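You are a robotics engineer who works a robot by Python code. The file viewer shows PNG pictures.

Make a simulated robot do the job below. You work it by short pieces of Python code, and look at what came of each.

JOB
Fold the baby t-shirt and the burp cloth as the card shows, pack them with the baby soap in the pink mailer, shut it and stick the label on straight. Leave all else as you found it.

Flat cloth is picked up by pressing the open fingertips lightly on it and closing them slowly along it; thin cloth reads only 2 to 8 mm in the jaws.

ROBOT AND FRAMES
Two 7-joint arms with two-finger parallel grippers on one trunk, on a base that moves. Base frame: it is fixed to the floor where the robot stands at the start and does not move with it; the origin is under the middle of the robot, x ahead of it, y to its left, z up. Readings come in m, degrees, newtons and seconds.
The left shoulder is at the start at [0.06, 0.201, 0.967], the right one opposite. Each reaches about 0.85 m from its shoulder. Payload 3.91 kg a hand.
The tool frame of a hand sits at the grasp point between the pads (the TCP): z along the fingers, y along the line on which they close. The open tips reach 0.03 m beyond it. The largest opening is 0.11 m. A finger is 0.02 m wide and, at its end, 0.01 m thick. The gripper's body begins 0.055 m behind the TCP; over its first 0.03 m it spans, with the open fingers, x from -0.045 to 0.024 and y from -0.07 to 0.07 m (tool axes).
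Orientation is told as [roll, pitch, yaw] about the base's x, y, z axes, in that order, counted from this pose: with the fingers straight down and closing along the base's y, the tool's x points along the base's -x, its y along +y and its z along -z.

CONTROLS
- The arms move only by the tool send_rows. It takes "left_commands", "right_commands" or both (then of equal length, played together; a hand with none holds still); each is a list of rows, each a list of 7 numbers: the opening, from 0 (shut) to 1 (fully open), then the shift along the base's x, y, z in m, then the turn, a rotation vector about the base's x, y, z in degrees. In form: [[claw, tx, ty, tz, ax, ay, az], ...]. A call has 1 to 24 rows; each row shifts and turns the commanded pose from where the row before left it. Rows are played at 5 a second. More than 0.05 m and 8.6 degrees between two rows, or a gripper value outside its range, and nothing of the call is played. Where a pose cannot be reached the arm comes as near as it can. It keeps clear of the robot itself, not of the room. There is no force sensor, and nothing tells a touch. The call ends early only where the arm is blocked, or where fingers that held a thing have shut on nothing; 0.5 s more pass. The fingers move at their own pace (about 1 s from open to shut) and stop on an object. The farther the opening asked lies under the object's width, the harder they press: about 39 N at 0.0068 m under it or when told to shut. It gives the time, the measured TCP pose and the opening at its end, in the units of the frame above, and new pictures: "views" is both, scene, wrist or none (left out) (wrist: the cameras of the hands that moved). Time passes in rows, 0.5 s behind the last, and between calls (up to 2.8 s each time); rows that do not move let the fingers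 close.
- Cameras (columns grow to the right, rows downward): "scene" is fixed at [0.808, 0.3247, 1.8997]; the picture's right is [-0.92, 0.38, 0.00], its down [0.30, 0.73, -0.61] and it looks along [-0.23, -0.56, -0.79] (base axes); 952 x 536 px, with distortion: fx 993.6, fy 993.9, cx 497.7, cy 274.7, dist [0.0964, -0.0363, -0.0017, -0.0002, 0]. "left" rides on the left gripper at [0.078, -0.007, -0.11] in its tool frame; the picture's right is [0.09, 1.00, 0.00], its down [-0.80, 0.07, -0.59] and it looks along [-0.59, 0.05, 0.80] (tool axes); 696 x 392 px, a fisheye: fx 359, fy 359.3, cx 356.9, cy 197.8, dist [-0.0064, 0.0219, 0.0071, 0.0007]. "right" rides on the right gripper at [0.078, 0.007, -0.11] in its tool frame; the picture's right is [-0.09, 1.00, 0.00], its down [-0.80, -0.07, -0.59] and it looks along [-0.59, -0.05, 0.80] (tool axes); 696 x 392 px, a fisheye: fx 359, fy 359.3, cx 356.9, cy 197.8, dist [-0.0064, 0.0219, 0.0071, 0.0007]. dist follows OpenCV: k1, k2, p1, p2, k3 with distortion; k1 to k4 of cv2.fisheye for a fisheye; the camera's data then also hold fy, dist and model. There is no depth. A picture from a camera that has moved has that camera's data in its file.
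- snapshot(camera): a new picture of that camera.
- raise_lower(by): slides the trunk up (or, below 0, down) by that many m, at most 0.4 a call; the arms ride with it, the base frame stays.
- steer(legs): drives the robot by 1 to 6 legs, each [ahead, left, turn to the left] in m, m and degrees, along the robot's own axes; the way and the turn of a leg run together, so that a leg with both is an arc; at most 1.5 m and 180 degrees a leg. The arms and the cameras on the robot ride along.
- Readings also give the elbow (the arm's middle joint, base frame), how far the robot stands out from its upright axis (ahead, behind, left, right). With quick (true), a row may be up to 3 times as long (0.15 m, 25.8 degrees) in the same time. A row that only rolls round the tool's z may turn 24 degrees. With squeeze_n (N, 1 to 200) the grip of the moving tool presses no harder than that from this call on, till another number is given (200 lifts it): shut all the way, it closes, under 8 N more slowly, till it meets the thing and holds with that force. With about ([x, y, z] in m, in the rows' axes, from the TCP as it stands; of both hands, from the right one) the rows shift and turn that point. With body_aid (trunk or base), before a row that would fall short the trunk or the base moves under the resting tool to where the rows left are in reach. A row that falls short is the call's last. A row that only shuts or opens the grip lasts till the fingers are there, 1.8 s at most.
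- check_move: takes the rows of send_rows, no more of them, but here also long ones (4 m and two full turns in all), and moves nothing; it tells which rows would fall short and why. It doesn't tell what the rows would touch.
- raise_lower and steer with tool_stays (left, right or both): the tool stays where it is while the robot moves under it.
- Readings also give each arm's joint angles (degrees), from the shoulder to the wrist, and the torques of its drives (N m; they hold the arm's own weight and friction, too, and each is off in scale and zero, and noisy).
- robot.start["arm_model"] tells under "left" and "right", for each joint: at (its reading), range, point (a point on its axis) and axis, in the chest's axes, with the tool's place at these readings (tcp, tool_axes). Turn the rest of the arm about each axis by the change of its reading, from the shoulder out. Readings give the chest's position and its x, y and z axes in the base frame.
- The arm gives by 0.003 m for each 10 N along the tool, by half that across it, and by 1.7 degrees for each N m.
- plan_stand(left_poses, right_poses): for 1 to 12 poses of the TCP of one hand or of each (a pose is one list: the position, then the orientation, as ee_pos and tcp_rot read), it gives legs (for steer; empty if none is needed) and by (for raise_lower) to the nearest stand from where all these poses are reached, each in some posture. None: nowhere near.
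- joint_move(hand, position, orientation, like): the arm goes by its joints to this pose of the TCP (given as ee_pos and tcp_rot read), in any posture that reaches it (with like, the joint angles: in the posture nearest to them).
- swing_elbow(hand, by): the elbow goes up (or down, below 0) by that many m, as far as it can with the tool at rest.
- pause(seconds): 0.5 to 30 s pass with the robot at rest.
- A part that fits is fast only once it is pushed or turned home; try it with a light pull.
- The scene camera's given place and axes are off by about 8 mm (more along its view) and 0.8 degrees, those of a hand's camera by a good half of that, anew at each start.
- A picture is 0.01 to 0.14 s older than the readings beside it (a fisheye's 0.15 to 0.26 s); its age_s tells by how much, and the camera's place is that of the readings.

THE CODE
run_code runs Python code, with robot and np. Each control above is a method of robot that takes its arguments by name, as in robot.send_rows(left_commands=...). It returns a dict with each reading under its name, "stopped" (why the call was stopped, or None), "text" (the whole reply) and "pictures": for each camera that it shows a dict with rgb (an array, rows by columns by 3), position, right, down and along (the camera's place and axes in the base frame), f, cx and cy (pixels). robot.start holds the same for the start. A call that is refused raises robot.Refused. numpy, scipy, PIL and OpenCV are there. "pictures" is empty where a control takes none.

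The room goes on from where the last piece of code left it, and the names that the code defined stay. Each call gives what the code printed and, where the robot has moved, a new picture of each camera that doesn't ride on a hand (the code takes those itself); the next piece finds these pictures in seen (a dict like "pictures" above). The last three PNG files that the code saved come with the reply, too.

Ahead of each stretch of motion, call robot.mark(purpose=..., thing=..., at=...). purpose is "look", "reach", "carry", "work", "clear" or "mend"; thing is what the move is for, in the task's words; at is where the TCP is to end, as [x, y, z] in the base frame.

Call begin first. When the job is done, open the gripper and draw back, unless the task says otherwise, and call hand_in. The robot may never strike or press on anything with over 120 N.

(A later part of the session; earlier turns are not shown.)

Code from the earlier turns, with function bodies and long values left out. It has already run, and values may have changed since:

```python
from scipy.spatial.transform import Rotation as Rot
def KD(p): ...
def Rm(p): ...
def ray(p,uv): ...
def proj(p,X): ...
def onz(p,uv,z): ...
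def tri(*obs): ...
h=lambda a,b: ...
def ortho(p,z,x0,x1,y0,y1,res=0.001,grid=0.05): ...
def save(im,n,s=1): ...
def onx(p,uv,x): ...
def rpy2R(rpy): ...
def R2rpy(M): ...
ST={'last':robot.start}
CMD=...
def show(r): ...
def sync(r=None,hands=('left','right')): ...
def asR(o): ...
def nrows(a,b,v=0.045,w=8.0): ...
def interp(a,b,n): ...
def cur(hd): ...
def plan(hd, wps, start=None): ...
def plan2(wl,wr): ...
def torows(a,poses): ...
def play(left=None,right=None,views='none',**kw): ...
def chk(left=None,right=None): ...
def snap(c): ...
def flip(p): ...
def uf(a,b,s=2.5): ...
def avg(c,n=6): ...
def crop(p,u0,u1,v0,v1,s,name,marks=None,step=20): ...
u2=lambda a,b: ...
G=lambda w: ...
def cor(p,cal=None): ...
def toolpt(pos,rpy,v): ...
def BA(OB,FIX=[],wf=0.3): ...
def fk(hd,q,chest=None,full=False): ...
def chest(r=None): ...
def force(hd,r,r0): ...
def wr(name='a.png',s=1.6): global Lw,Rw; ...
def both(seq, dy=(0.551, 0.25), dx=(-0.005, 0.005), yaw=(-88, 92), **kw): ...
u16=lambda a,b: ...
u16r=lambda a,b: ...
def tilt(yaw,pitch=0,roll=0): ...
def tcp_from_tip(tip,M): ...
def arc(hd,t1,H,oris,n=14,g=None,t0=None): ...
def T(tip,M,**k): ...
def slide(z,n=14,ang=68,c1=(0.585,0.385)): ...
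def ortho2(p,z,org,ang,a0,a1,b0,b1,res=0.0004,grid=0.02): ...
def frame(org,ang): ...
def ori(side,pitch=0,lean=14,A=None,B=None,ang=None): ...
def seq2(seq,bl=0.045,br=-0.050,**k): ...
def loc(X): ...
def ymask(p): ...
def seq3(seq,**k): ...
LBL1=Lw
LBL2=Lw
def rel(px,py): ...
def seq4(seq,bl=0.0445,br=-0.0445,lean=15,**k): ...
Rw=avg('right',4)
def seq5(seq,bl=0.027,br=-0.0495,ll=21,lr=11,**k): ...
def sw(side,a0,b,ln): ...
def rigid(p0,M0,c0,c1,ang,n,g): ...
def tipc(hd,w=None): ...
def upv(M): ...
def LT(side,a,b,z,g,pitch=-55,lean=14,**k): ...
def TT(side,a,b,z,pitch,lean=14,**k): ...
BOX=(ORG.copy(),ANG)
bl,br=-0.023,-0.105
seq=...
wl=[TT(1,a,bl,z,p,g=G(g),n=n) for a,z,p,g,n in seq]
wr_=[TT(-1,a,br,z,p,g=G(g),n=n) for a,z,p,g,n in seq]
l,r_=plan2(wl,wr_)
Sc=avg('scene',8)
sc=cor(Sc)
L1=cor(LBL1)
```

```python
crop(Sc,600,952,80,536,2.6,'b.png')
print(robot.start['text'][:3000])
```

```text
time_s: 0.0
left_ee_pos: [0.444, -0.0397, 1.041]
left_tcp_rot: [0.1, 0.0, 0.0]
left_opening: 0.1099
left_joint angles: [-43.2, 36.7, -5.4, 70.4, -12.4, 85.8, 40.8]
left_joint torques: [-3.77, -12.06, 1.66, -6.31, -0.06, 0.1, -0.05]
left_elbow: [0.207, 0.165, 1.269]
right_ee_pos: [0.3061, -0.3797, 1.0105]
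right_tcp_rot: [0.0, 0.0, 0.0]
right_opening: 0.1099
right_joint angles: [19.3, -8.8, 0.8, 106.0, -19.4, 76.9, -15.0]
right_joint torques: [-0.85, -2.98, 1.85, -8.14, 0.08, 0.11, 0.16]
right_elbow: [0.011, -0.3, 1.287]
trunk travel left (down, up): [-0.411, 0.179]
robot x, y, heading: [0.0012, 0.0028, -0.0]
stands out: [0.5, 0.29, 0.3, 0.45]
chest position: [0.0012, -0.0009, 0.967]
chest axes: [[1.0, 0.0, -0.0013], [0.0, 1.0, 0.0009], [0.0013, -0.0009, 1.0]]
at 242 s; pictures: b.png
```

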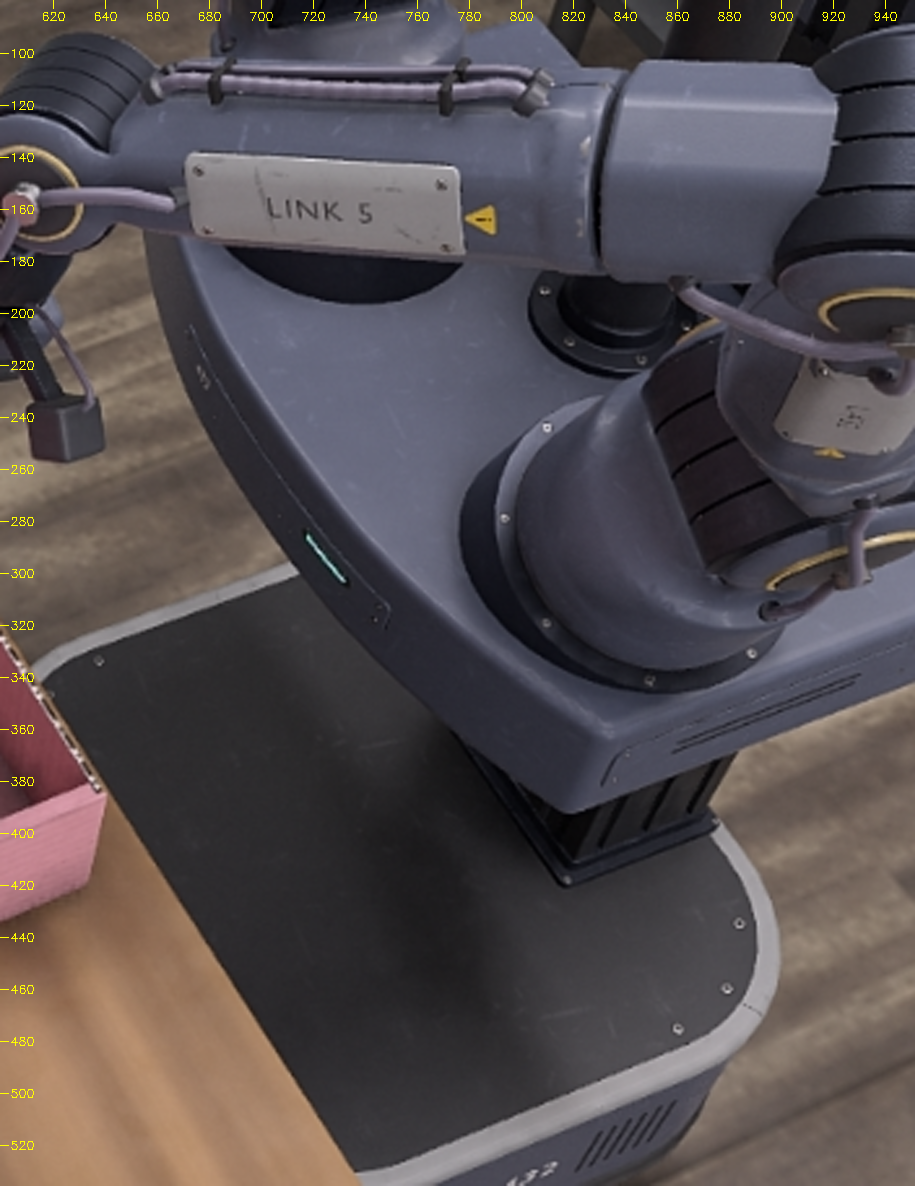

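```python
b0=np.array([0.012,-0.3695,0])
for z in (0.25,0.3,0.35,0.4):
    print(z,'col',[np.round(onz(sc,uv,z)-b0,3)[:2] for uv in[(818,420),(876,398)]],'left edge',np.round(onz(sc,(800,515),z)-b0,3)[:2],'right edge',np.round(onz(sc,(680,308),z)-b0,3)[:2],'rear',np.round(onz(sc,(888,410),z)-b0,3)[:2])
for z in (0.78,0.8,0.82):
    print(z,[np.round(onz(sc,uv,z)-b0,3)[:2] for uv in[(830,360),(760,305),(715,255),(680,195),(950,312)]])
for z in (0.70,0.72,0.74): print(z,np.round(onz(sc,(818,392),z)-b0,3))
for hd in ('left','right'):
    tcp,Rt,pts,axs=fk(hd,ST['last'][hd+'_joint angles'],chest(),True); print(np.round(pts,3),np.round(proj(sc,pts)))
```

```text
0.25 col [array([-0.105,  0.085]), array([-0.231,  0.086])] left edge [0.03 0.23] right edge [ 0.005 -0.236] rear [-0.235  0.116]
0.3 col [array([-0.078,  0.103]), array([-0.199,  0.105])] left edge [0.053 0.244] right edge [ 0.029 -0.208] rear [-0.204  0.133]
0.35 col [array([-0.05 ,  0.122]), array([-0.168,  0.123])] left edge [0.076 0.258] right edge [ 0.053 -0.179] rear [-0.173  0.151]
0.4 col [array([-0.023,  0.14 ]), array([-0.137,  0.141])] left edge [0.099 0.273] right edge [ 0.077 -0.151] rear [-0.142  0.168]
0.78 [array([0.12 , 0.212]), array([0.156, 0.101]), array([0.168, 0.001]), array([ 0.159, -0.118]), array([-0.07 ,  0.208])]
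0.8 [array([0.132, 0.22 ]), array([0.168, 0.112]), array([0.18 , 0.014]), array([ 0.17 , -0.104]), array([-0.054,  0.217])]
0.82 [array([0.144, 0.229]), array([0.179, 0.122]), array([0.191, 0.026]), array([ 0.181, -0.089]), array([-0.039,  0.225])]
0.7 [0.116 0.215 0.7  ]
0.72 [0.128 0.223 0.72 ]
0.74 [0.139 0.231 0.74 ]
[[ 0.073 -0.226  0.816]
 [ 0.073 -0.17   0.967]
 [ 0.112 -0.143  1.057]
 [ 0.201 -0.079  1.267]
 [ 0.263 -0.15   1.234]
 [ 0.395 -0.302  1.164]
 [ 0.419 -0.318  1.101]] [[846. 291.]
 [910. 250.]
 [924. 227.]
 [968. 153.]
 [846. 147.]
 [631. 133.]
 [598. 172.]]
[[ 0.072 -0.518  0.817]
 [ 0.072 -0.573  0.968]
 [ 0.085 -0.546  1.065]
 [ 0.116 -0.483  1.291]
 [ 0.208 -0.487  1.25 ]
 [ 0.402 -0.497  1.165]
 [ 0.424 -0.479  1.101]] [[ 732.  145.]
 [ 733.   43.]
 [ 749.   -1.]
 [ 800. -136.]
 [ 716.  -83.]
 [ 547.   21.]
 [ 533.   79.]]
at 242 s; pictures: none, as the robot has not moved
```

```python
from scipy.optimize import least_squares
def boxd(P,c,h,ang=0):
    Q=Rot.from_euler('z',ang,degrees=True).as_matrix(); d=np.abs((P-np.array(c))@Q)-np.array(h)
    return np.linalg.norm(np.maximum(d,0),axis=-1)+np.minimum(d.max(-1),0)
Ab,Bb,Wb=frame(*BOX)
OBS={'lid':(Wb(0.219,0,0.99),(0.006,0.17,0.19),2),'wing':(Wb(0.219,0,0.99),(0.006,0.24,0.105),2),
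     'disp':((0.787,-0.172,0.835),(0.056,0.057,0.037),4.5),'label':((0.72,-0.177,0.872),(0.022,0.04,0.002),4.5),'card':((0.885,0.115,1.03),(0.025,0.22,0.18),2),
     'box':(Wb(0.108,0,0.84),(0.113,0.17,0.042),2)}
def handpts(tcp,M,g=0.08,cam=-1):
    pts=[]
    for s in(-1,1):
        for z,t in((0.025,0.005),(0.0,0.007),(-0.03,0.01)): 
            for x in(-0.005,0.005): pts.append((x,s*(g/2+t),z,t+0.001))
    for y in np.linspace(-0.058,0.058,5):
        for x in(-0.012,0.012): pts.append((x,y,-0.067,0.013))
    pts+=[(-0.03,0,-0.07,0.018),(0,0.025,-0.10,0.03),(0,-0.025,-0.10,0.03),(0,0,-0.14,0.042),(0,0,-0.17,0.042),(0,0,-0.205,0.06),(0.085,0,-0.12,0.027),(0.06,0,-0.145,0.02)]
    pts=np.array(pts); return tcp+pts[:,:3]@M.T,pts[:,3]
def armpts(S_,E,Wr):
    t=np.linspace(0,1,10)[:,None]
    return np.vstack([S_+(E-S_)*t,E+(Wr-E)*t]),np.r_[np.full(10,0.06),np.linspace(0.058,0.048,10)]
def clear(P,rad,skip=()):
    d={k:float((boxd(P,*v)-rad).min()) for k,v in OBS.items() if k not in skip}; k=min(d,key=d.get); return round(d[k],3),k
def elbow(S_,Wr,sw,side=1):
    d=Wr-S_; D=np.linalg.norm(d); l1,l2=0.338,0.316
    if D>0.635: return None
    x=(l1**2-l2**2+D*D)/(2*D); h=np.sqrt(l1**2-x*x); e=d/D; up=np.array([0,0,1.])-e*e[2]; up/=np.linalg.norm(up); out=np.cross(up,e)*side
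    return S_+e*x+h*(up*np.cos(np.radians(sw))+out*np.sin(np.radians(sw)))
SA=-53.3; SOAP=np.array([0.807,-0.3165,0.8005]); sa=np.array([np.cos(np.radians(SA)),np.sin(np.radians(SA)),0]); sb=np.array([-sa[1],sa[0],0])
def soapM(pitch,camfar,roll=0):
    M=rpy2R([0,0,SA+(180 if camfar else 0)])
    return Rot.from_rotvec(sb*np.radians(pitch)).as_matrix()@Rot.from_rotvec(sa*np.radians(roll)).as_matrix()@M
for camfar in(0,1):
  for pitch in(-10,-20,-30):
    M=soapM(pitch,camfar); tcp=tcp_from_tip(SOAP+sa*0.01+[0,0,0.011],M); Wr=tcp-0.205*M[:,2]
    print('camfar',camfar,'pitch',pitch,'hand',clear(*handpts(tcp,M)),np.round(Wr,3))
    if camfar:
      for Sh in[(0.33,0.15,0.967),(0.33,0.08,1.14),(0.40,0.15,1.14),(0.45,0.2,1.14),(0.45,0.1,1.14),(0.5,0.2,1.14)]:
        Sh=np.array(Sh); o=[]
        for sw in(-20,0,20,40,60,80):
            E=elbow(Sh,Wr,sw); o.append(None if E is None else clear(*armpts(Sh,E,Wr))[0])
        print('   ',Sh,round(np.linalg.norm(Wr-Sh),3),o)
```

```text
camfar 0 pitch -10 hand (0.04, 'disp') [ 0.789 -0.292  1.043]
camfar 0 pitch -20 hand (0.022, 'label') [ 0.765 -0.26   1.032]
camfar 0 pitch -30 hand (-0.002, 'label') [ 0.743 -0.23   1.015]
camfar 1 pitch -10 hand (0.04, 'disp') [ 0.789 -0.292  1.043]
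    [0.33  0.15  0.967] 0.641 [None, None, None, None, None, None]
    [0.33 0.08 1.14] 0.598 [-0.053, -0.053, -0.033, -0.008, -0.005, -0.013]
    [0.4  0.15 1.14] 0.596 [-0.05, -0.036, -0.001, 0.024, 0.028, 0.029]
    [0.45 0.2  1.14] 0.605 [-0.037, -0.011, 0.017, 0.041, 0.045, 0.048]
    [0.45 0.1  1.14] 0.527 [-0.034, 0.0, 0.031, 0.059, 0.038, 0.027]
    [0.5  0.2  1.14] 0.578 [-0.037, 0.002, 0.039, 0.054, 0.033, 0.021]
camfar 1 pitch -20 hand (0.026, 'disp') [ 0.765 -0.26   1.032]
    [0.33  0.15  0.967] 0.601 [-0.047, -0.055, -0.058, -0.038, -0.02, -0.01]
    [0.33 0.08 1.14] 0.563 [-0.057, -0.057, -0.024, 0.005, 0.003, 0.003]
    [0.4  0.15 1.14] 0.559 [-0.055, -0.033, 0.005, 0.032, 0.037, 0.042]
    [0.45 0.2  1.14] 0.568 [-0.048, -0.013, 0.021, 0.045, 0.054, 0.053]
    [0.45 0.1  1.14] 0.49 [-0.036, -0.005, 0.028, 0.059, 0.03, 0.02]
    [0.5  0.2  1.14] 0.542 [-0.043, -0.001, 0.038, 0.05, 0.018, 0.004]
camfar 1 pitch -30 hand (0.011, 'disp') [ 0.743 -0.23   1.015]
    [0.33  0.15  0.967] 0.563 [-0.053, -0.049, -0.047, -0.026, -0.007, 0.004]
    [0.33 0.08 1.14] 0.531 [-0.05, -0.047, -0.016, 0.003, 0.003, 0.007]
    [0.4  0.15 1.14] 0.527 [-0.058, -0.028, 0.008, 0.026, 0.035, 0.041]
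    [0.45 0.2  1.14] 0.535 [-0.049, -0.014, 0.02, 0.038, 0.047, 0.041]
    [0.45 0.1  1.14] 0.459 [-0.044, -0.013, 0.025, 0.047, 0.024, 0.016]
    [0.5  0.2  1.14] 0.51 [-0.042, -0.004, 0.033, 0.043, 0.008, -0.006]
at 242 s; pictures: none, as the robot has not moved
```

```python
def onplane(p,uv,P0,n):
    d=ray(p,uv);o=np.array(p['position']); return o+d*((P0-o)@n)/(d@n)
for n,uv in(('flap R',(338,88)),('flap L',(443,275)),('flapL2',(450,305)),('wing R',(326,110)),('wingL top',(457,348)),('wingL out',(487,422))):
    print(n,np.round(loc(onplane(sc,uv,Wb(0.219,0,0),Ab)),3))
robot.mark(purpose='reach',thing='baby soap',at=[0.81,-0.32,0.84])
r=robot.raise_lower(by=0.17); sync(r); show(r)
def to_rel(P,M,st):
    Q=Rot.from_euler('z',st[2],degrees=True).as_matrix(); return Q.T@(np.array(P)-np.r_[st[0],st[1],0]),Q.T@M
def from_rel(P,M,st):
    Q=Rot.from_euler('z',st[2],degrees=True).as_matrix(); return Q@np.array(P)+np.r_[st[0],st[1],0],Q@M
def base(): return np.array(ST['last']['robot x, y, heading'],float)
ST1=(0.246,0.102,-60)
Mg=soapM(-12,0); tipg=SOAP+sa*0.005+[0,0,0.011]
Mh=soapM(-22,0); tiph=np.array([0.775,-0.275,1.225])
P,M=from_rel(*to_rel(tiph,Mh,ST1),base()); print(P,R2rpy(M))
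l=plan('left',[T(P,M,g=G(0.085))]); chk(l)
```

```text
flap R [ 0.219 -0.167  1.154]
flap L [0.219 0.127 1.172]
flapL2 [0.219 0.141 1.142]
wing R [ 0.219 -0.251  1.049]
wingL top [0.219 0.152 1.085]
wingL out [0.219 0.222 1.054]
left pos [0.4665, -0.349, 1.1467] rot [20.7, -13.1, -92.8] open 0.0405 | err mm [0. 0. 0.] | q [-6.4, 22.6, 30.4, 104.3, -37.6, 48.0, -36.6] tq [-3.41, -10.16, 3.78, -5.95, -0.11, -0.25, -0.07] elb [0.202, -0.078, 1.435]
right pos [0.4695, -0.4456, 1.1463] rot [-20.4, -13.1, 96.7] open 0.0397 | err mm [0. 0. 0.] | q [-77.2, 36.2, -75.3, 106.0, -143.2, -49.3, 72.0] tq [-2.62, -3.63, -2.09, -8.76, 0.21, 0.35, 0.19] elb [0.116, -0.485, 1.46]
t 244.2 stopped None
[ 0.6039 -0.1019  1.225 ] [  0.  -22.    6.5]
every row is in reach
at 244 s; pictures: scene
```

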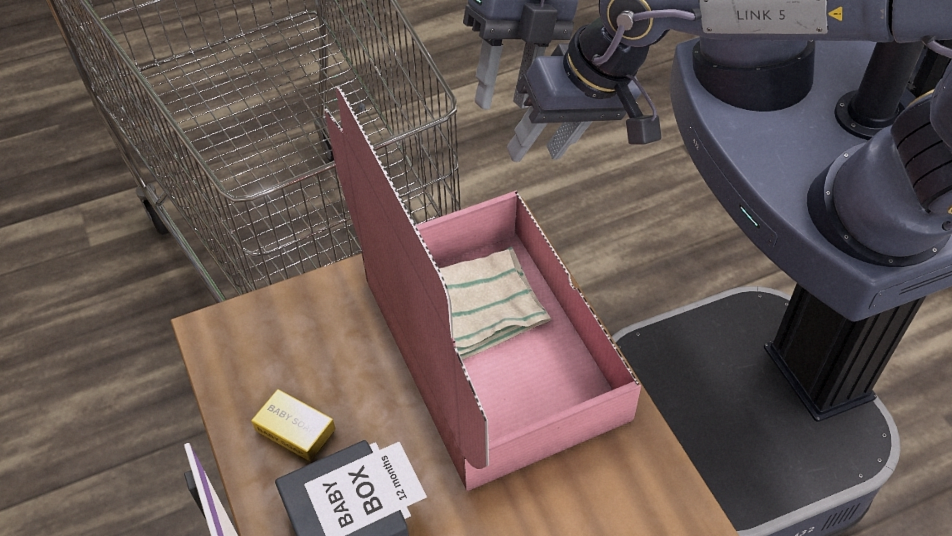

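```python
tiph=np.array([0.775,-0.275,1.235])
P,M=from_rel(*to_rel(tiph,Mh,ST1),base())
l=plan('left',[T(P,M,g=G(0.085))]); r=play(l)
def leg_to(st):
    b=base(); d=Rot.from_euler('z',-b[2],degrees=True).as_matrix()[:2,:2]@(np.array(st[:2])-b[:2]); th=st[2]-b[2]
    v=Rot.from_euler('z',-th/2,degrees=True).as_matrix()[:2,:2]@d/np.sinc(th/360)
    return [round(float(v[0]),4),round(float(v[1]),4),round(float(th),2)]
print(leg_to(ST1))
r=robot.steer(legs=[leg_to(ST1)]); sync(r); show(r); print(base(),r['stands out'],r['chest position']); wr()
```

```text
left pos [0.5919, -0.1033, 1.263] rot [0.0, -22.0, 6.3] open 0.0853 | err mm [-0.9 -0.1  0.2] | q [-0.8, 23.0, 9.4, 65.8, -29.2, 73.1, 15.4] tq [-4.47, -12.57, 2.95, -5.97, -0.21, -0.38, -0.01] elb [0.205, -0.067, 1.43]
right pos [0.4694, -0.4452, 1.147] rot [-20.4, -13.1, 96.8] open 0.0397 | err mm [-0.1  0.4  0.7] | q [-77.3, 36.1, -75.4, 105.9, -143.3, -49.4, 72.0] tq [-2.27, -3.27, -1.73, -8.37, 0.28, 0.45, 0.16] elb [0.116, -0.486, 1.46]
t 247.6 stopped None
[-0.0356, 0.5499, -59.8]
left pos [0.7663, -0.2756, 1.2635] rot [0.0, -22.0, -53.9] open 0.0853 | err mm [0. 0. 0.] | q [-0.8, 23.0, 9.4, 65.7, -29.2, 73.2, 15.3] tq [-4.14, -12.28, 2.87, -6.25, -0.14, -0.32, -0.05] elb [0.605, 0.078, 1.43]
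right pos [0.409, -0.3392, 1.1475] rot [-20.4, -13.1, 36.6] open 0.0397 | err mm [0. 0. 0.] | q [-77.4, 36.1, -75.5, 105.9, -143.3, -49.5, 72.1] tq [-2.13, -3.02, -1.78, -8.57, 0.28, 0.48, 0.14] elb [0.198, -0.053, 1.46]
t 251.1 stopped None
[  0.2451   0.0912 -60.3   ] [0.6, 0.29, 0.38, 0.29] [0.2457, 0.0918, 1.1367]
at 251 s; pictures: scene, a.png
```

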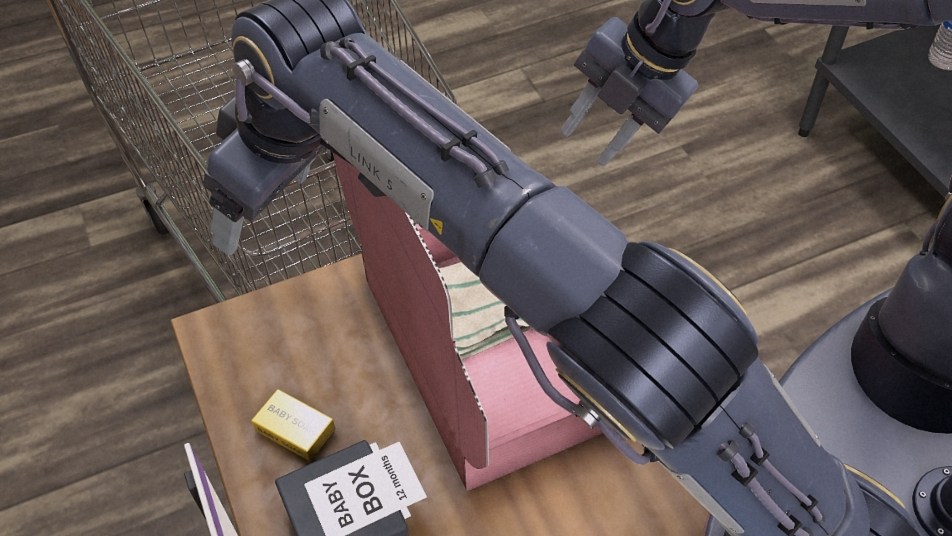

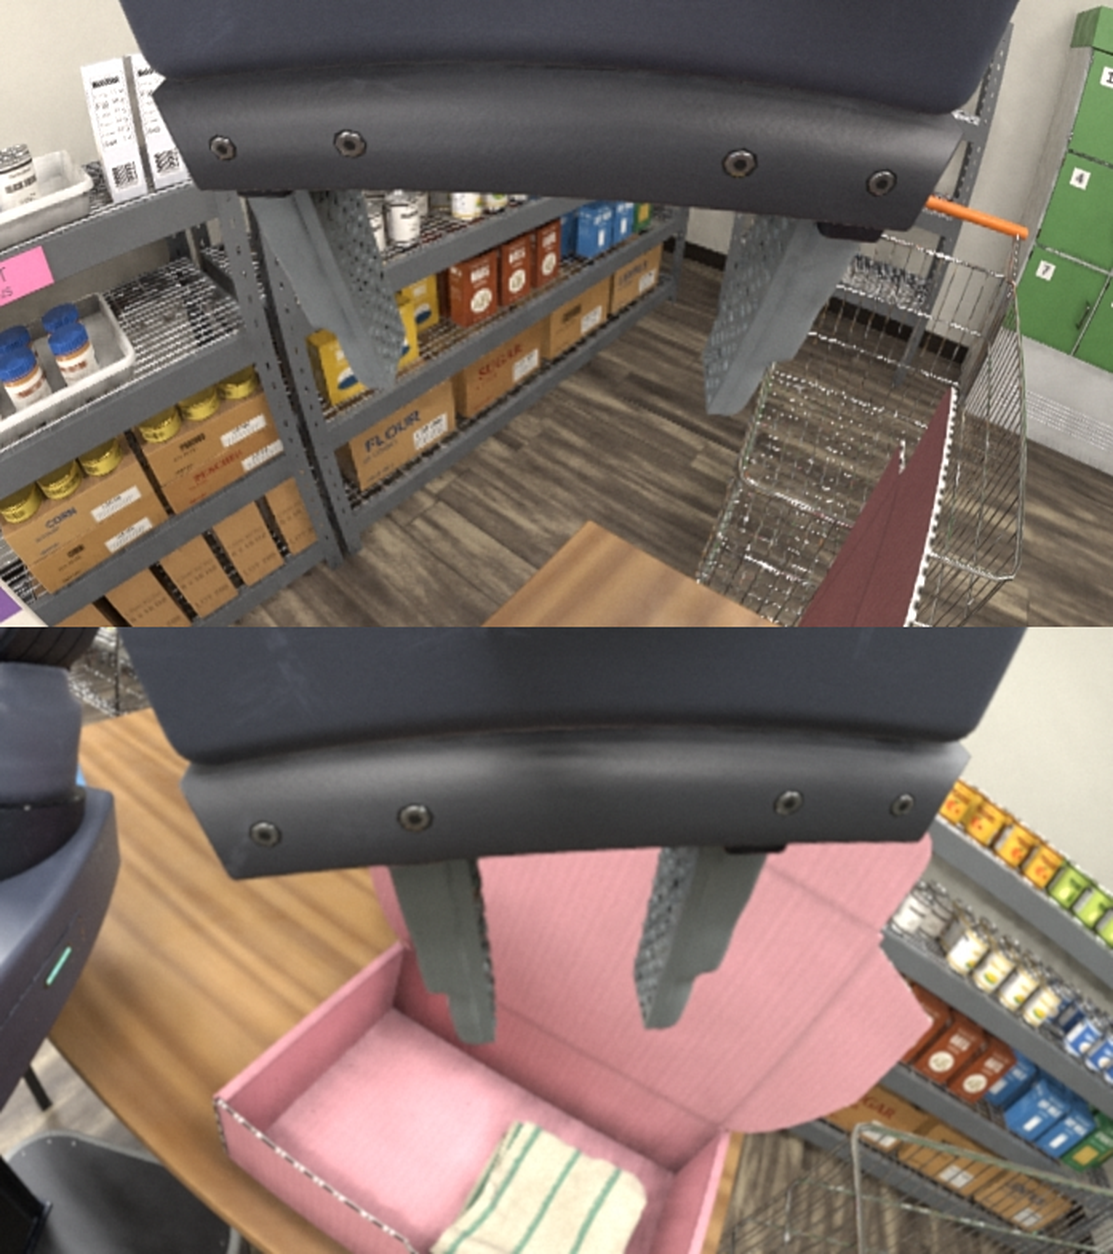

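```python
LID1=(dict(Lw),dict(Rw)); L_=cor(Lw);R_=cor(Rw); ORG,ANG=BOX; A_,B_,W=frame(ORG,ANG)
for n,obs in(('flap R top',((sc,(338,88)),(L_,u16(955,384)))),('wing R',((sc,(325,111)),(L_,u16(903,440)),(R_,u16r(933,1020)))),('notch R',((sc,(342,131)),(R_,u16r(880,938)))),('back R top',((R_,u16r(724,1132)),))):
    if len(obs)>1:
        X,e=tri(*obs); print(n,np.round(loc(X),4),e)
print('hingeR',loc(onz(R_,u16r(724,1132),0.882)),'hingeL',loc(onz(R_,u16r(403,942),0.882)),'NL',loc(onz(R_,u16r(217,1100),0.882)))
def armstate(hd,r=None):
    r=r or ST['last']; tcp,Rt,pts,axs=fk(hd,r[hd+'_joint angles'],chest(r),True); S_,E,Wr=pts[1],pts[3],pts[5]
    e=(Wr-S_)/np.linalg.norm(Wr-S_); up=np.array([0,0,1.])-e*e[2]; up/=np.linalg.norm(up); out=np.cross(up,e)*(1 if hd=='left' else -1)
    sw=np.degrees(np.arctan2((E-S_)@out,(E-S_)@up)); print(hd,'swivel',round(sw,1),'arm',clear(*armpts(S_,E,Wr)),'hand',clear(*handpts(tcp,Rt))); return S_
Sh=armstate('left')
for z in(1.15,1.05,0.95,0.88,0.8115):
    tcp=tcp_from_tip([tipg[0],tipg[1],z],Mg); Wr=tcp-0.205*Mg[:,2]
    print(z,clear(*handpts(tcp,Mg)),[clear(*armpts(Sh,elbow(Sh,Wr,sw),Wr))[0] for sw in(0,10,20,30,40,50,60)],[round(elbow(Sh,Wr,sw)[2],3) for sw in(10,20,45)])
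```

```text
flap R top [ 0.2251 -0.1313  1.1865] [0.0018, 0.0018]
wing R [ 0.2222 -0.2314  1.0702] [0.0036, 0.0028, 0.0011]
notch R [ 0.2245 -0.1596  1.0991] [0.0005, 0.0005]
hingeR [ 0.2196 -0.1656  0.882 ] hingeL [0.2242 0.1642 0.882 ] NL [-0.0018  0.1646  0.882 ]
left swivel 29.4 arm (0.22, 'wing') hand (0.096, 'lid')
1.15 (0.099, 'lid') [0.156, 0.157, 0.157, 0.156, 0.154, 0.15, 0.139] [np.float64(1.391), np.float64(1.385), np.float64(1.355)]
1.05 (0.067, 'lid') [0.1, 0.103, 0.106, 0.106, 0.106, 0.1, 0.087] [np.float64(1.376), np.float64(1.369), np.float64(1.33)]
0.95 (0.067, 'lid') [0.043, 0.05, 0.056, 0.061, 0.065, 0.065, 0.053] [np.float64(1.342), np.float64(1.333), np.float64(1.29)]
0.88 (0.059, 'disp') [0.012, 0.023, 0.033, 0.044, 0.054, 0.057, 0.049] [np.float64(1.306), np.float64(1.298), np.float64(1.254)]
0.8115 (0.034, 'disp') [-0.01, 0.007, 0.024, 0.041, 0.056, 0.056, 0.047] [np.float64(1.262), np.float64(1.254), np.float64(1.213)]
at 251 s; pictures: none, as the robot has not moved
```

```python
l=plan('left',[T([0.805,-0.31,1.16],Mg),T([tipg[0],tipg[1],0.91],Mg)])
robot.mark(purpose='reach',thing='baby soap',at=list(tcp_from_tip(tipg,Mg)))
if chk(l): r=play(l); armstate('left'); wr()
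```

```text
every row is in reach
left pos [0.8058, -0.315, 0.9388] rot [-0.2, -12.2, -53.3] open 0.0853 | err mm [-0.5  0.5 -0.5] | q [10.0, 53.5, 3.8, 69.7, -31.6, 45.3, 16.9] tq [-6.25, -17.9, 2.8, -5.13, -0.1, -0.03, -0.07] elb [0.679, -0.036, 1.31]
right pos [0.4087, -0.3392, 1.1475] rot [-20.4, -13.1, 36.6] open 0.0397 | err mm [-0.3  0.   0. ] | q [-77.5, 36.1, -75.6, 106.0, -143.3, -49.4, 72.1] tq [-1.78, -3.32, -1.58, -8.72, 0.3, 0.44, 0.14] elb [0.197, -0.052, 1.46]
t 253.3 stopped None
left swivel 23.0 arm (0.045, 'lid') hand (0.067, 'lid')
at 253 s; pictures: scene, a.png
```

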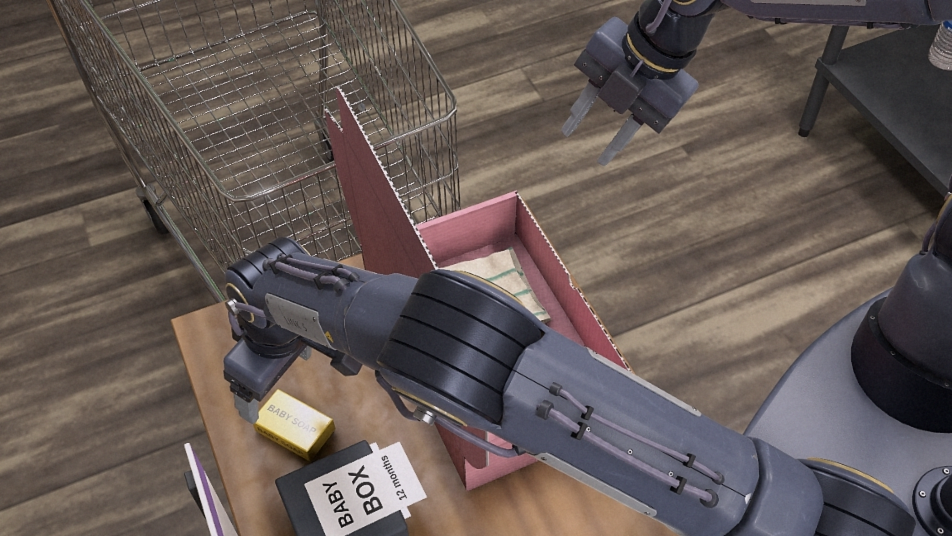

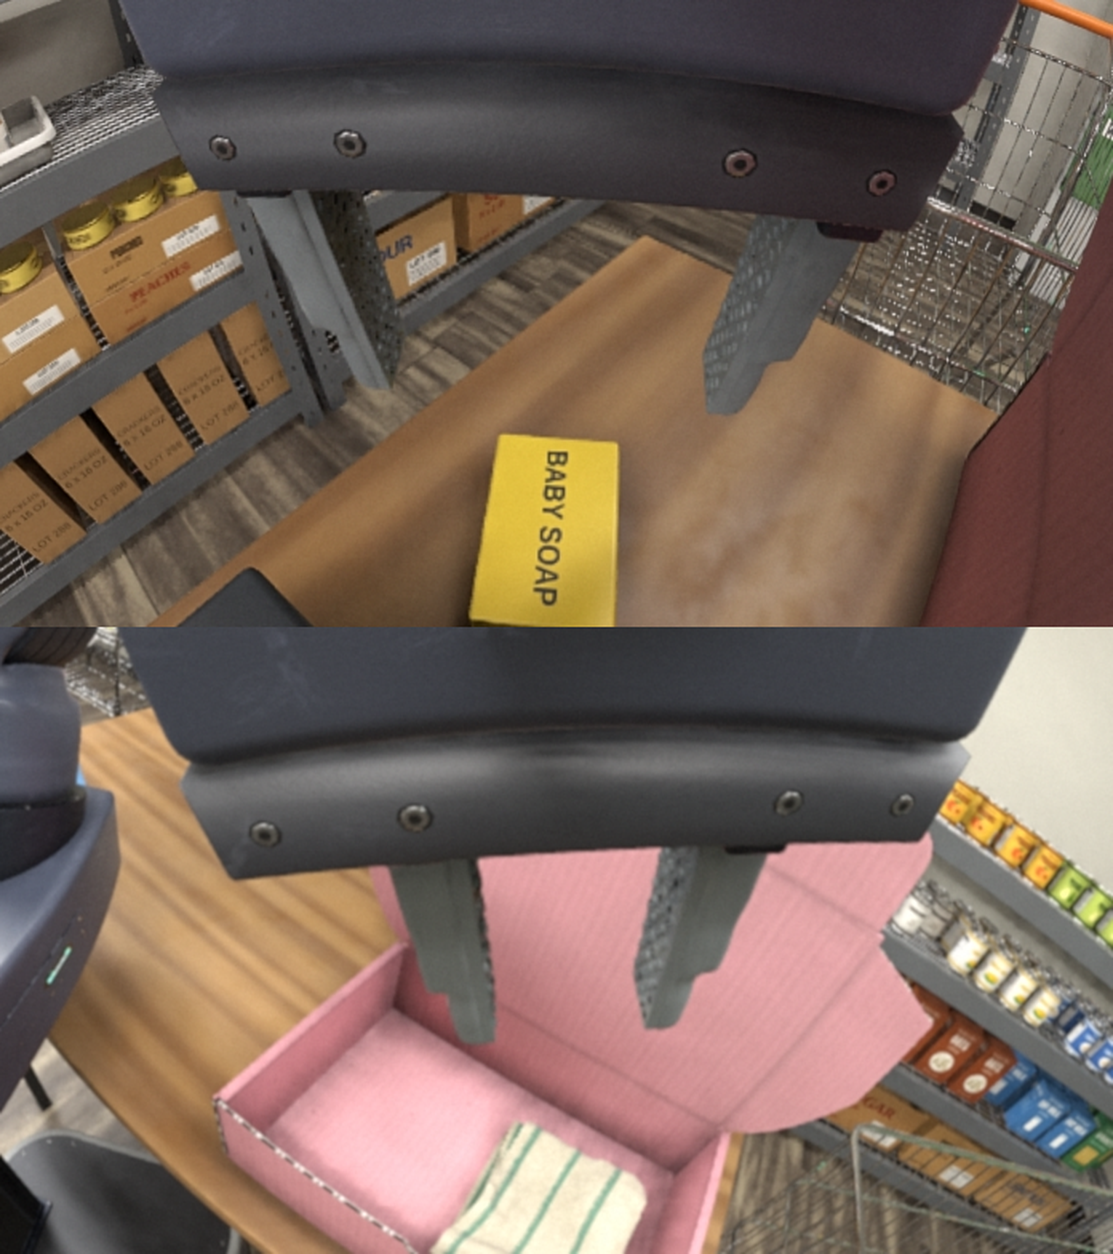

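```python
L_=cor(Lw)
P=np.array([onz(L_,u16(*uv),0.828) for uv in[(498,435),(619,443),(615,626),(469,620)]]); print(np.round(P,4),P.mean(0),np.degrees(np.arctan2(*(P[0]+P[1]-P[2]-P[3])[[1,0]])))
print(tri((sc,(251,419.5)),(L_,u16(498,435))),tri((sc,(277.5,388.5)),(L_,u16(619,443))))
c=P.mean(0); tipg=np.array([c[0],c[1],0.8105])+sa*0.003
if np.linalg.norm(c[:2]-SOAP[:2])<0.006:
    l=plan('left',[T(tipg+[0,0,0.03],Mg,v=0.04,g=G(0.08)),T(tipg,Mg,v=0.016)])
    r=play(l); armstate('left')
    r=play([(l[-1][0],l[-1][1],0.0)],squeeze_n=8); wr()
```

```text
[[ 0.8497 -0.3355  0.828 ]
 [ 0.8086 -0.3668  0.828 ]
 [ 0.7609 -0.3016  0.828 ]
 [ 0.8002 -0.2694  0.828 ]] [ 0.8049 -0.3183  0.828 ] -53.45279889738371
(array([ 0.8525, -0.3378,  0.8226]), [0.0003, 0.0003]) (array([ 0.8119, -0.3722,  0.8174]), [0.0013, 0.0013])
left pos [0.8024, -0.3154, 0.8393] rot [-0.3, -11.9, -53.2] open 0.0794 | err mm [-0.5  0.3 -0.5] | q [11.6, 64.6, 0.8, 67.4, -32.9, 35.9, 18.5] tq [-6.44, -18.67, 2.7, -4.48, -0.1, -0.03, -0.06] elb [0.69, -0.066, 1.252]
right pos [0.4088, -0.3395, 1.1474] rot [-20.4, -13.1, 36.6] open 0.0397 | err mm [-0.2 -0.3 -0.1] | q [-77.5, 36.1, -75.6, 106.0, -143.3, -49.4, 72.1] tq [-2.04, -3.14, -1.67, -8.66, 0.28, 0.44, 0.14] elb [0.197, -0.052, 1.46]
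t 254.8 stopped None
left swivel 20.8 arm (0.024, 'lid') hand (0.033, 'disp')
left pos [0.8018, -0.3161, 0.84] rot [-0.1, -12.2, -53.2] open 0.0516 | err mm [-1.1 -0.4  0.2] | q [11.3, 64.5, 0.5, 67.6, -33.1, 35.6, 18.9] tq [-6.47, -18.08, 2.12, -3.99, -0.18, -0.21, 0.01] elb [0.689, -0.067, 1.253]
right pos [0.4087, -0.3395, 1.1474] rot [-20.4, -13.1, 36.6] open 0.0397 | err mm [-0.3 -0.3 -0.1] | q [-77.4, 36.1, -75.5, 106.0, -143.3, -49.4, 72.1] tq [-1.92, -3.06, -1.69, -8.62, 0.3, 0.48, 0.14] elb [0.197, -0.052, 1.46]
t 257.2 stopped None
at 257 s; pictures: scene, a.png
```

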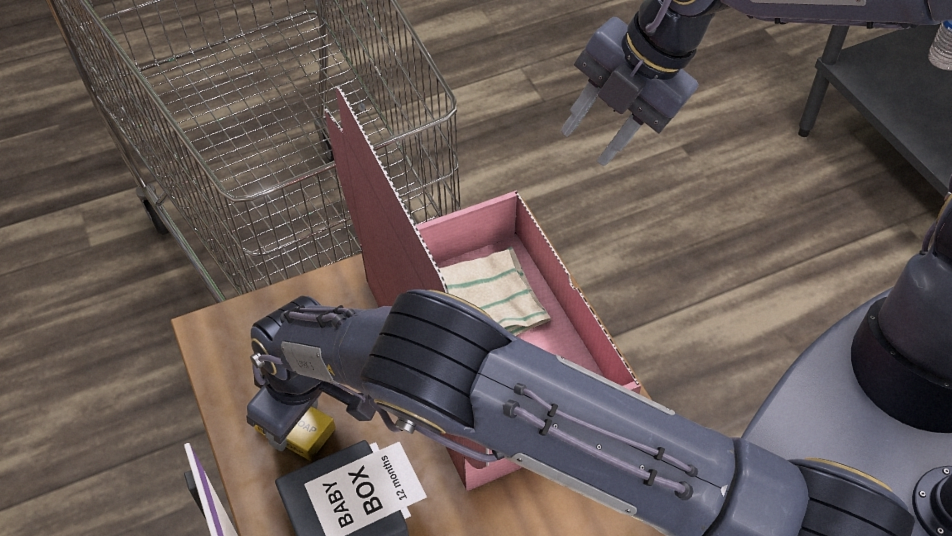

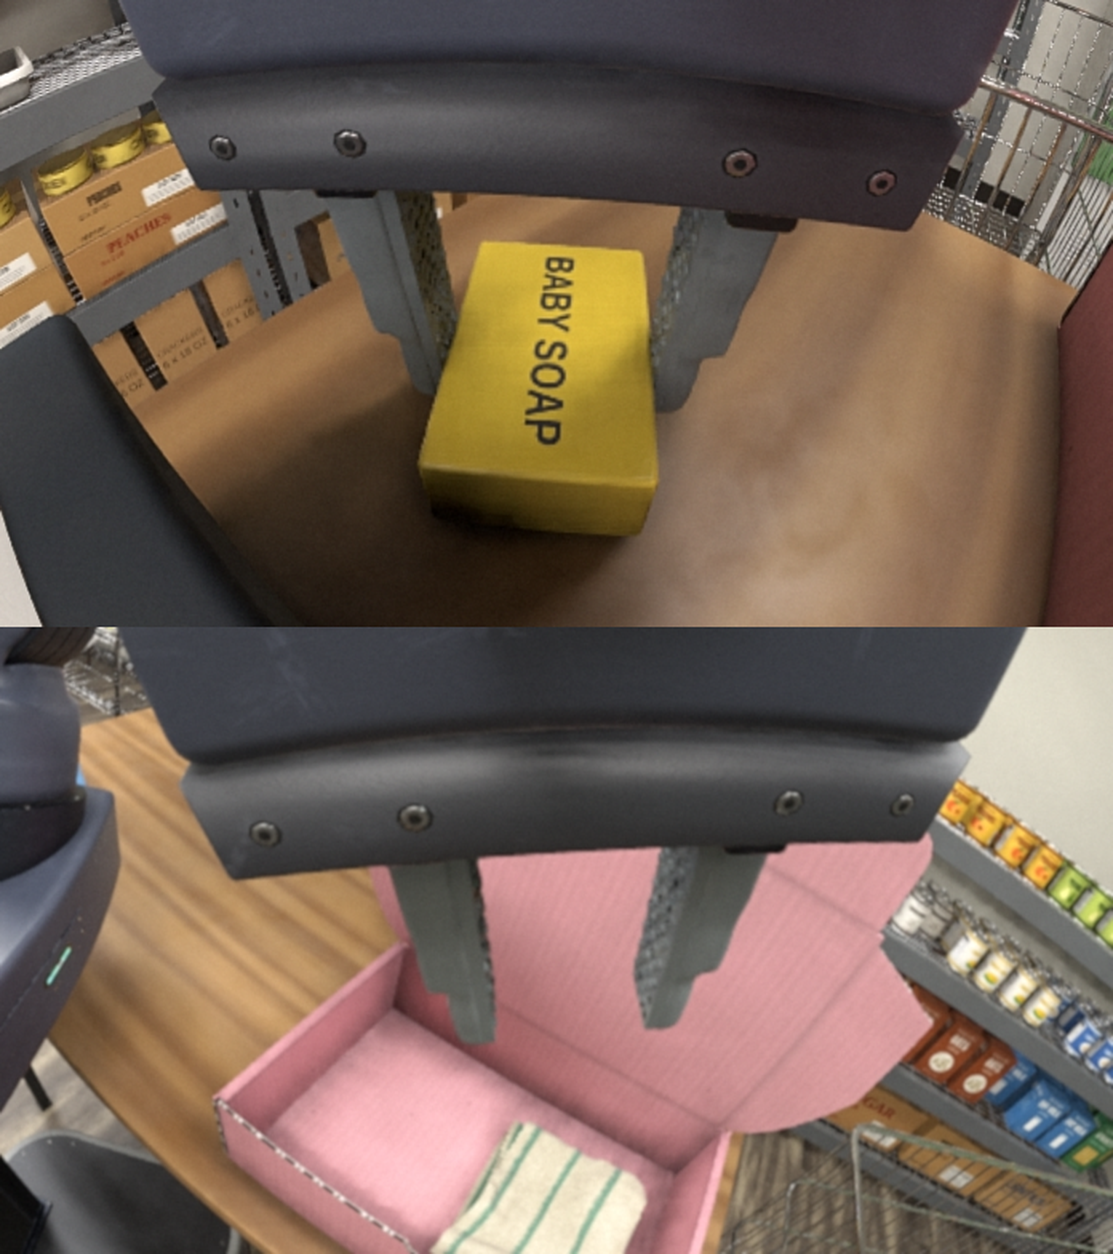

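```python
robot.mark(purpose='carry',thing='baby soap',at=[0.53,-0.40,0.85])
l=plan('left',[T(tipg+[0,0,0.03],Mg,v=0.015),T([0.805,-0.31,1.14],Mg),T([0.79,-0.295,1.245],Mg)])
if chk(l): r=play(l); armstate('left'); wr()
```

```text
every row is in reach
left pos [0.7858, -0.2901, 1.2744] rot [-0.2, -12.0, -53.2] open 0.0516 | err mm [-0.5 -0.1  0.1] | q [-2.7, 35.1, 6.6, 42.4, -26.3, 92.3, 9.2] tq [-5.3, -14.43, 2.15, -6.36, -0.14, -0.16, -0.07] elb [0.62, 0.015, 1.399]
right pos [0.4087, -0.3395, 1.1473] rot [-20.4, -13.1, 36.6] open 0.0397 | err mm [-0.3 -0.3 -0.2] | q [-77.5, 36.1, -75.6, 105.8, -143.4, -49.6, 72.2] tq [-2.05, -3.25, -1.77, -8.7, 0.28, 0.43, 0.14] elb [0.197, -0.052, 1.459]
t 260.1 stopped None
left swivel 29.1 arm (0.195, 'wing') hand (0.116, 'lid')
at 260 s; pictures: scene, a.png
```

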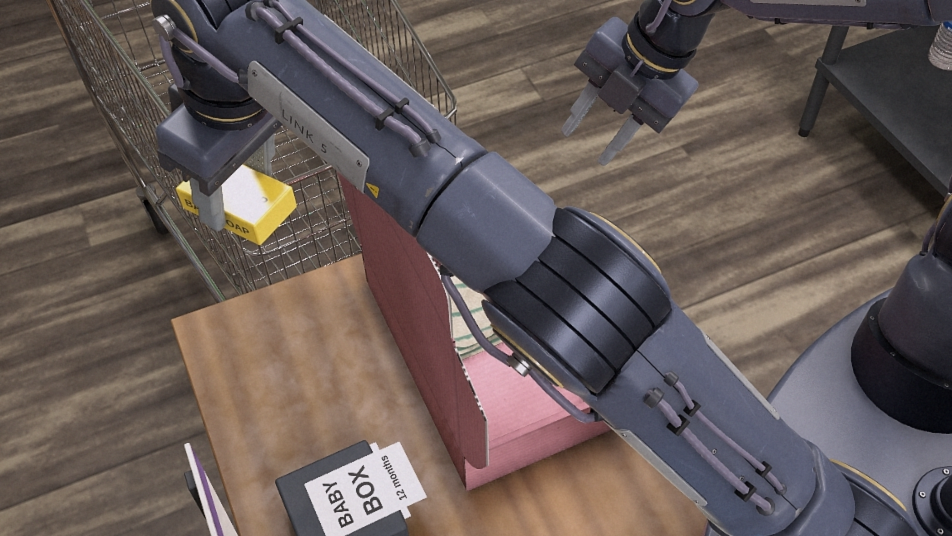

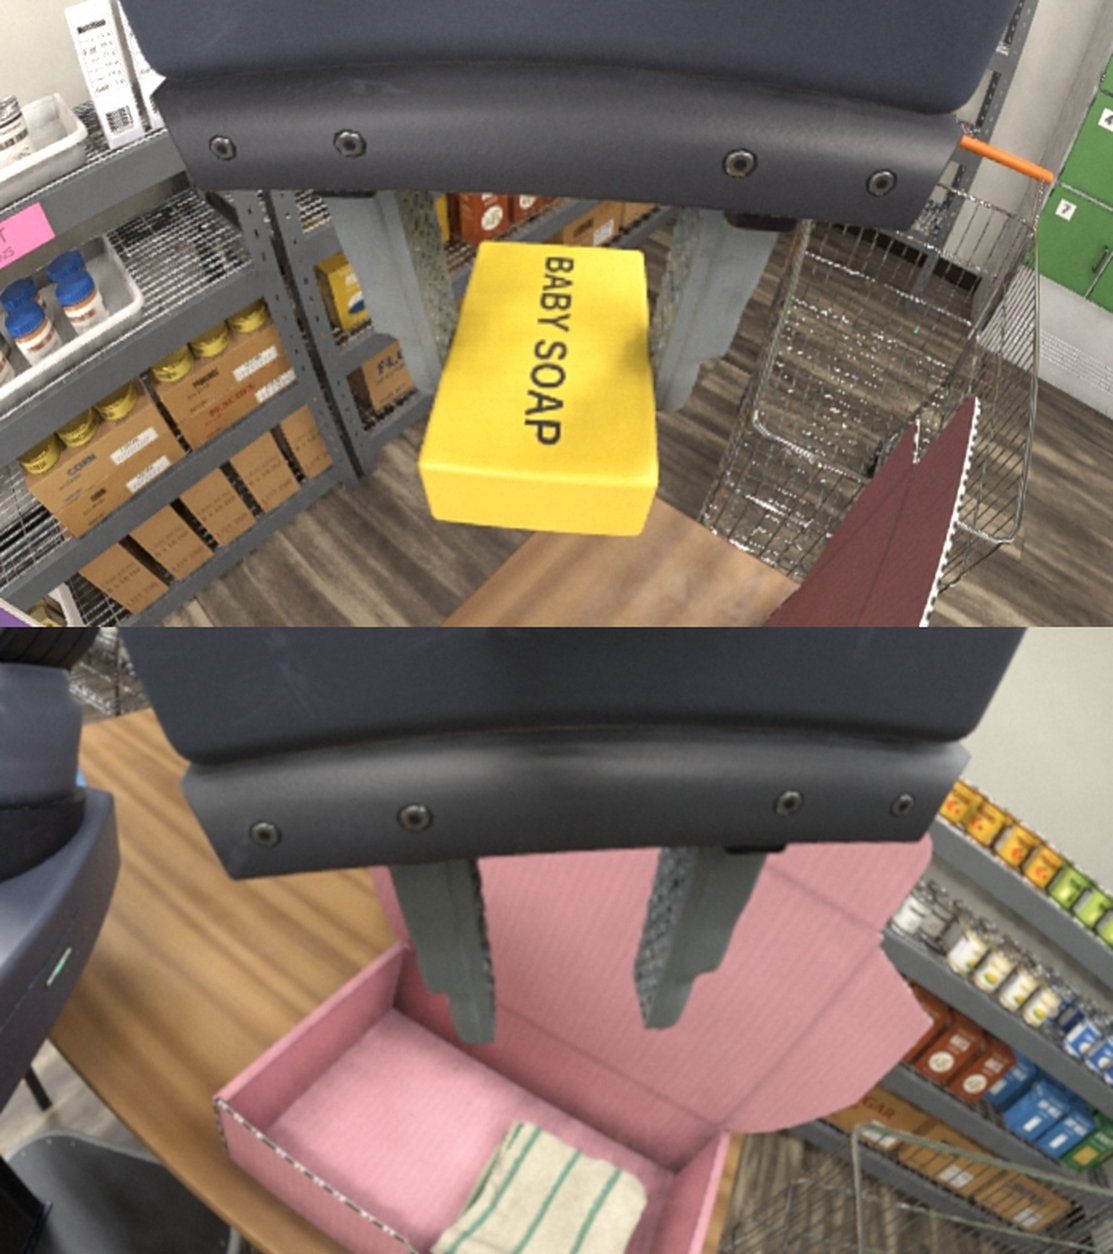

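```python
r=robot.steer(legs=[leg_to((-0.012,0.0,-60.3))]); sync(r); show(r); print(base())
Mp=Rot.from_euler('z',-88-SA,degrees=True).as_matrix()@Mg
tp=Wb(0.105,-0.074,0.8215)
l=plan('left',[T(Wb(0.10,-0.07,1.0),Mp),T(tp+[0,0,0.04],Mp,v=0.04),T(tp,Mp,v=0.014)])
print(np.round(CMD['left']['p'],3)); ok=chk(l)
for p_,M_,g_ in l[::3]: print(np.round(p_,3),clear(*handpts(p_,M_,0.052),skip=('box',)))
```

```text
left pos [0.5309, -0.3809, 1.2745] rot [-0.2, -12.0, -53.4] open 0.0516 | err mm [0. 0. 0.] | q [-2.7, 35.1, 6.6, 42.3, -26.3, 92.4, 9.2] tq [-5.38, -15.12, 2.26, -6.07, -0.16, -0.18, -0.03] elb [0.366, -0.075, 1.399]
right pos [0.1536, -0.4288, 1.1474] rot [-20.4, -13.1, 36.5] open 0.0397 | err mm [0. 0. 0.] | q [-77.5, 36.1, -75.6, 105.8, -143.4, -49.6, 72.2] tq [-2.24, -3.42, -1.79, -8.32, 0.29, 0.49, 0.14] elb [-0.057, -0.141, 1.459]
t 262.3 stopped None
[ -0.0118   0.0043 -60.5   ]
[ 0.531 -0.381  1.274]
every row is in reach
[ 0.53  -0.383  1.234] (0.078, 'lid')
[ 0.529 -0.39   1.111] (0.042, 'lid')
[ 0.529 -0.396  0.995] (0.041, 'lid')
[ 0.533 -0.399  0.891] (0.037, 'lid')
[ 0.533 -0.399  0.851] (0.037, 'lid')
at 262 s; pictures: scene
```

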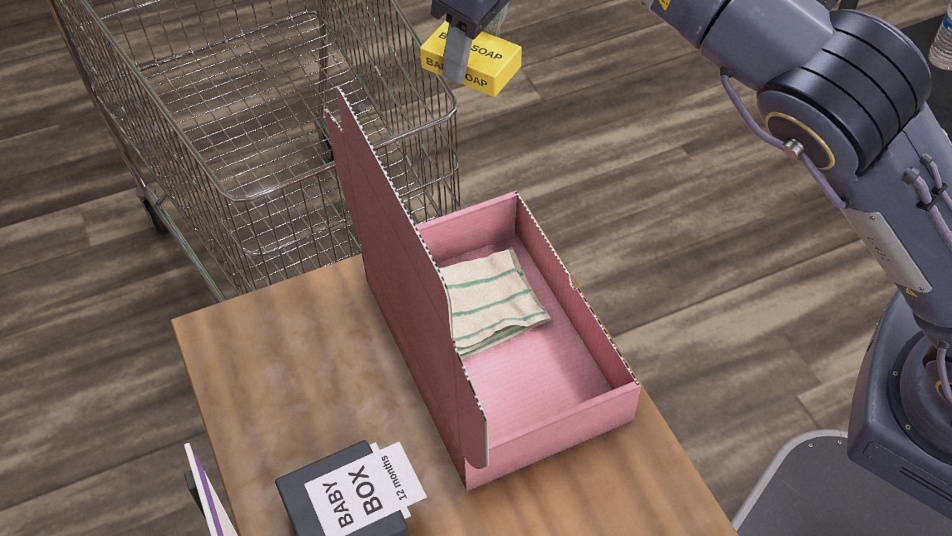

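```python
r=play(l); armstate('left'); wr()
```

```text
left pos [0.5333, -0.3986, 0.8503] rot [-0.2, -12.2, -88.0] open 0.0516 | err mm [-0.   0.5 -0.5] | q [17.2, 62.0, 8.4, 70.0, -30.6, 37.9, -20.9] tq [-6.18, -19.28, 3.26, -4.09, -0.1, -0.26, 0.0] elb [0.455, -0.129, 1.255]
right pos [0.1541, -0.4287, 1.1474] rot [-20.4, -13.1, 36.5] open 0.0397 | err mm [0.5 0.1 0. ] | q [-77.5, 36.0, -75.6, 105.9, -143.4, -49.5, 72.2] tq [-2.36, -3.19, -1.82, -8.25, 0.29, 0.47, 0.15] elb [-0.057, -0.141, 1.46]
t 265.4 stopped None
left swivel 27.3 arm (0.059, 'lid') hand (-0.04, 'box')
at 265 s; pictures: scene, a.png
```

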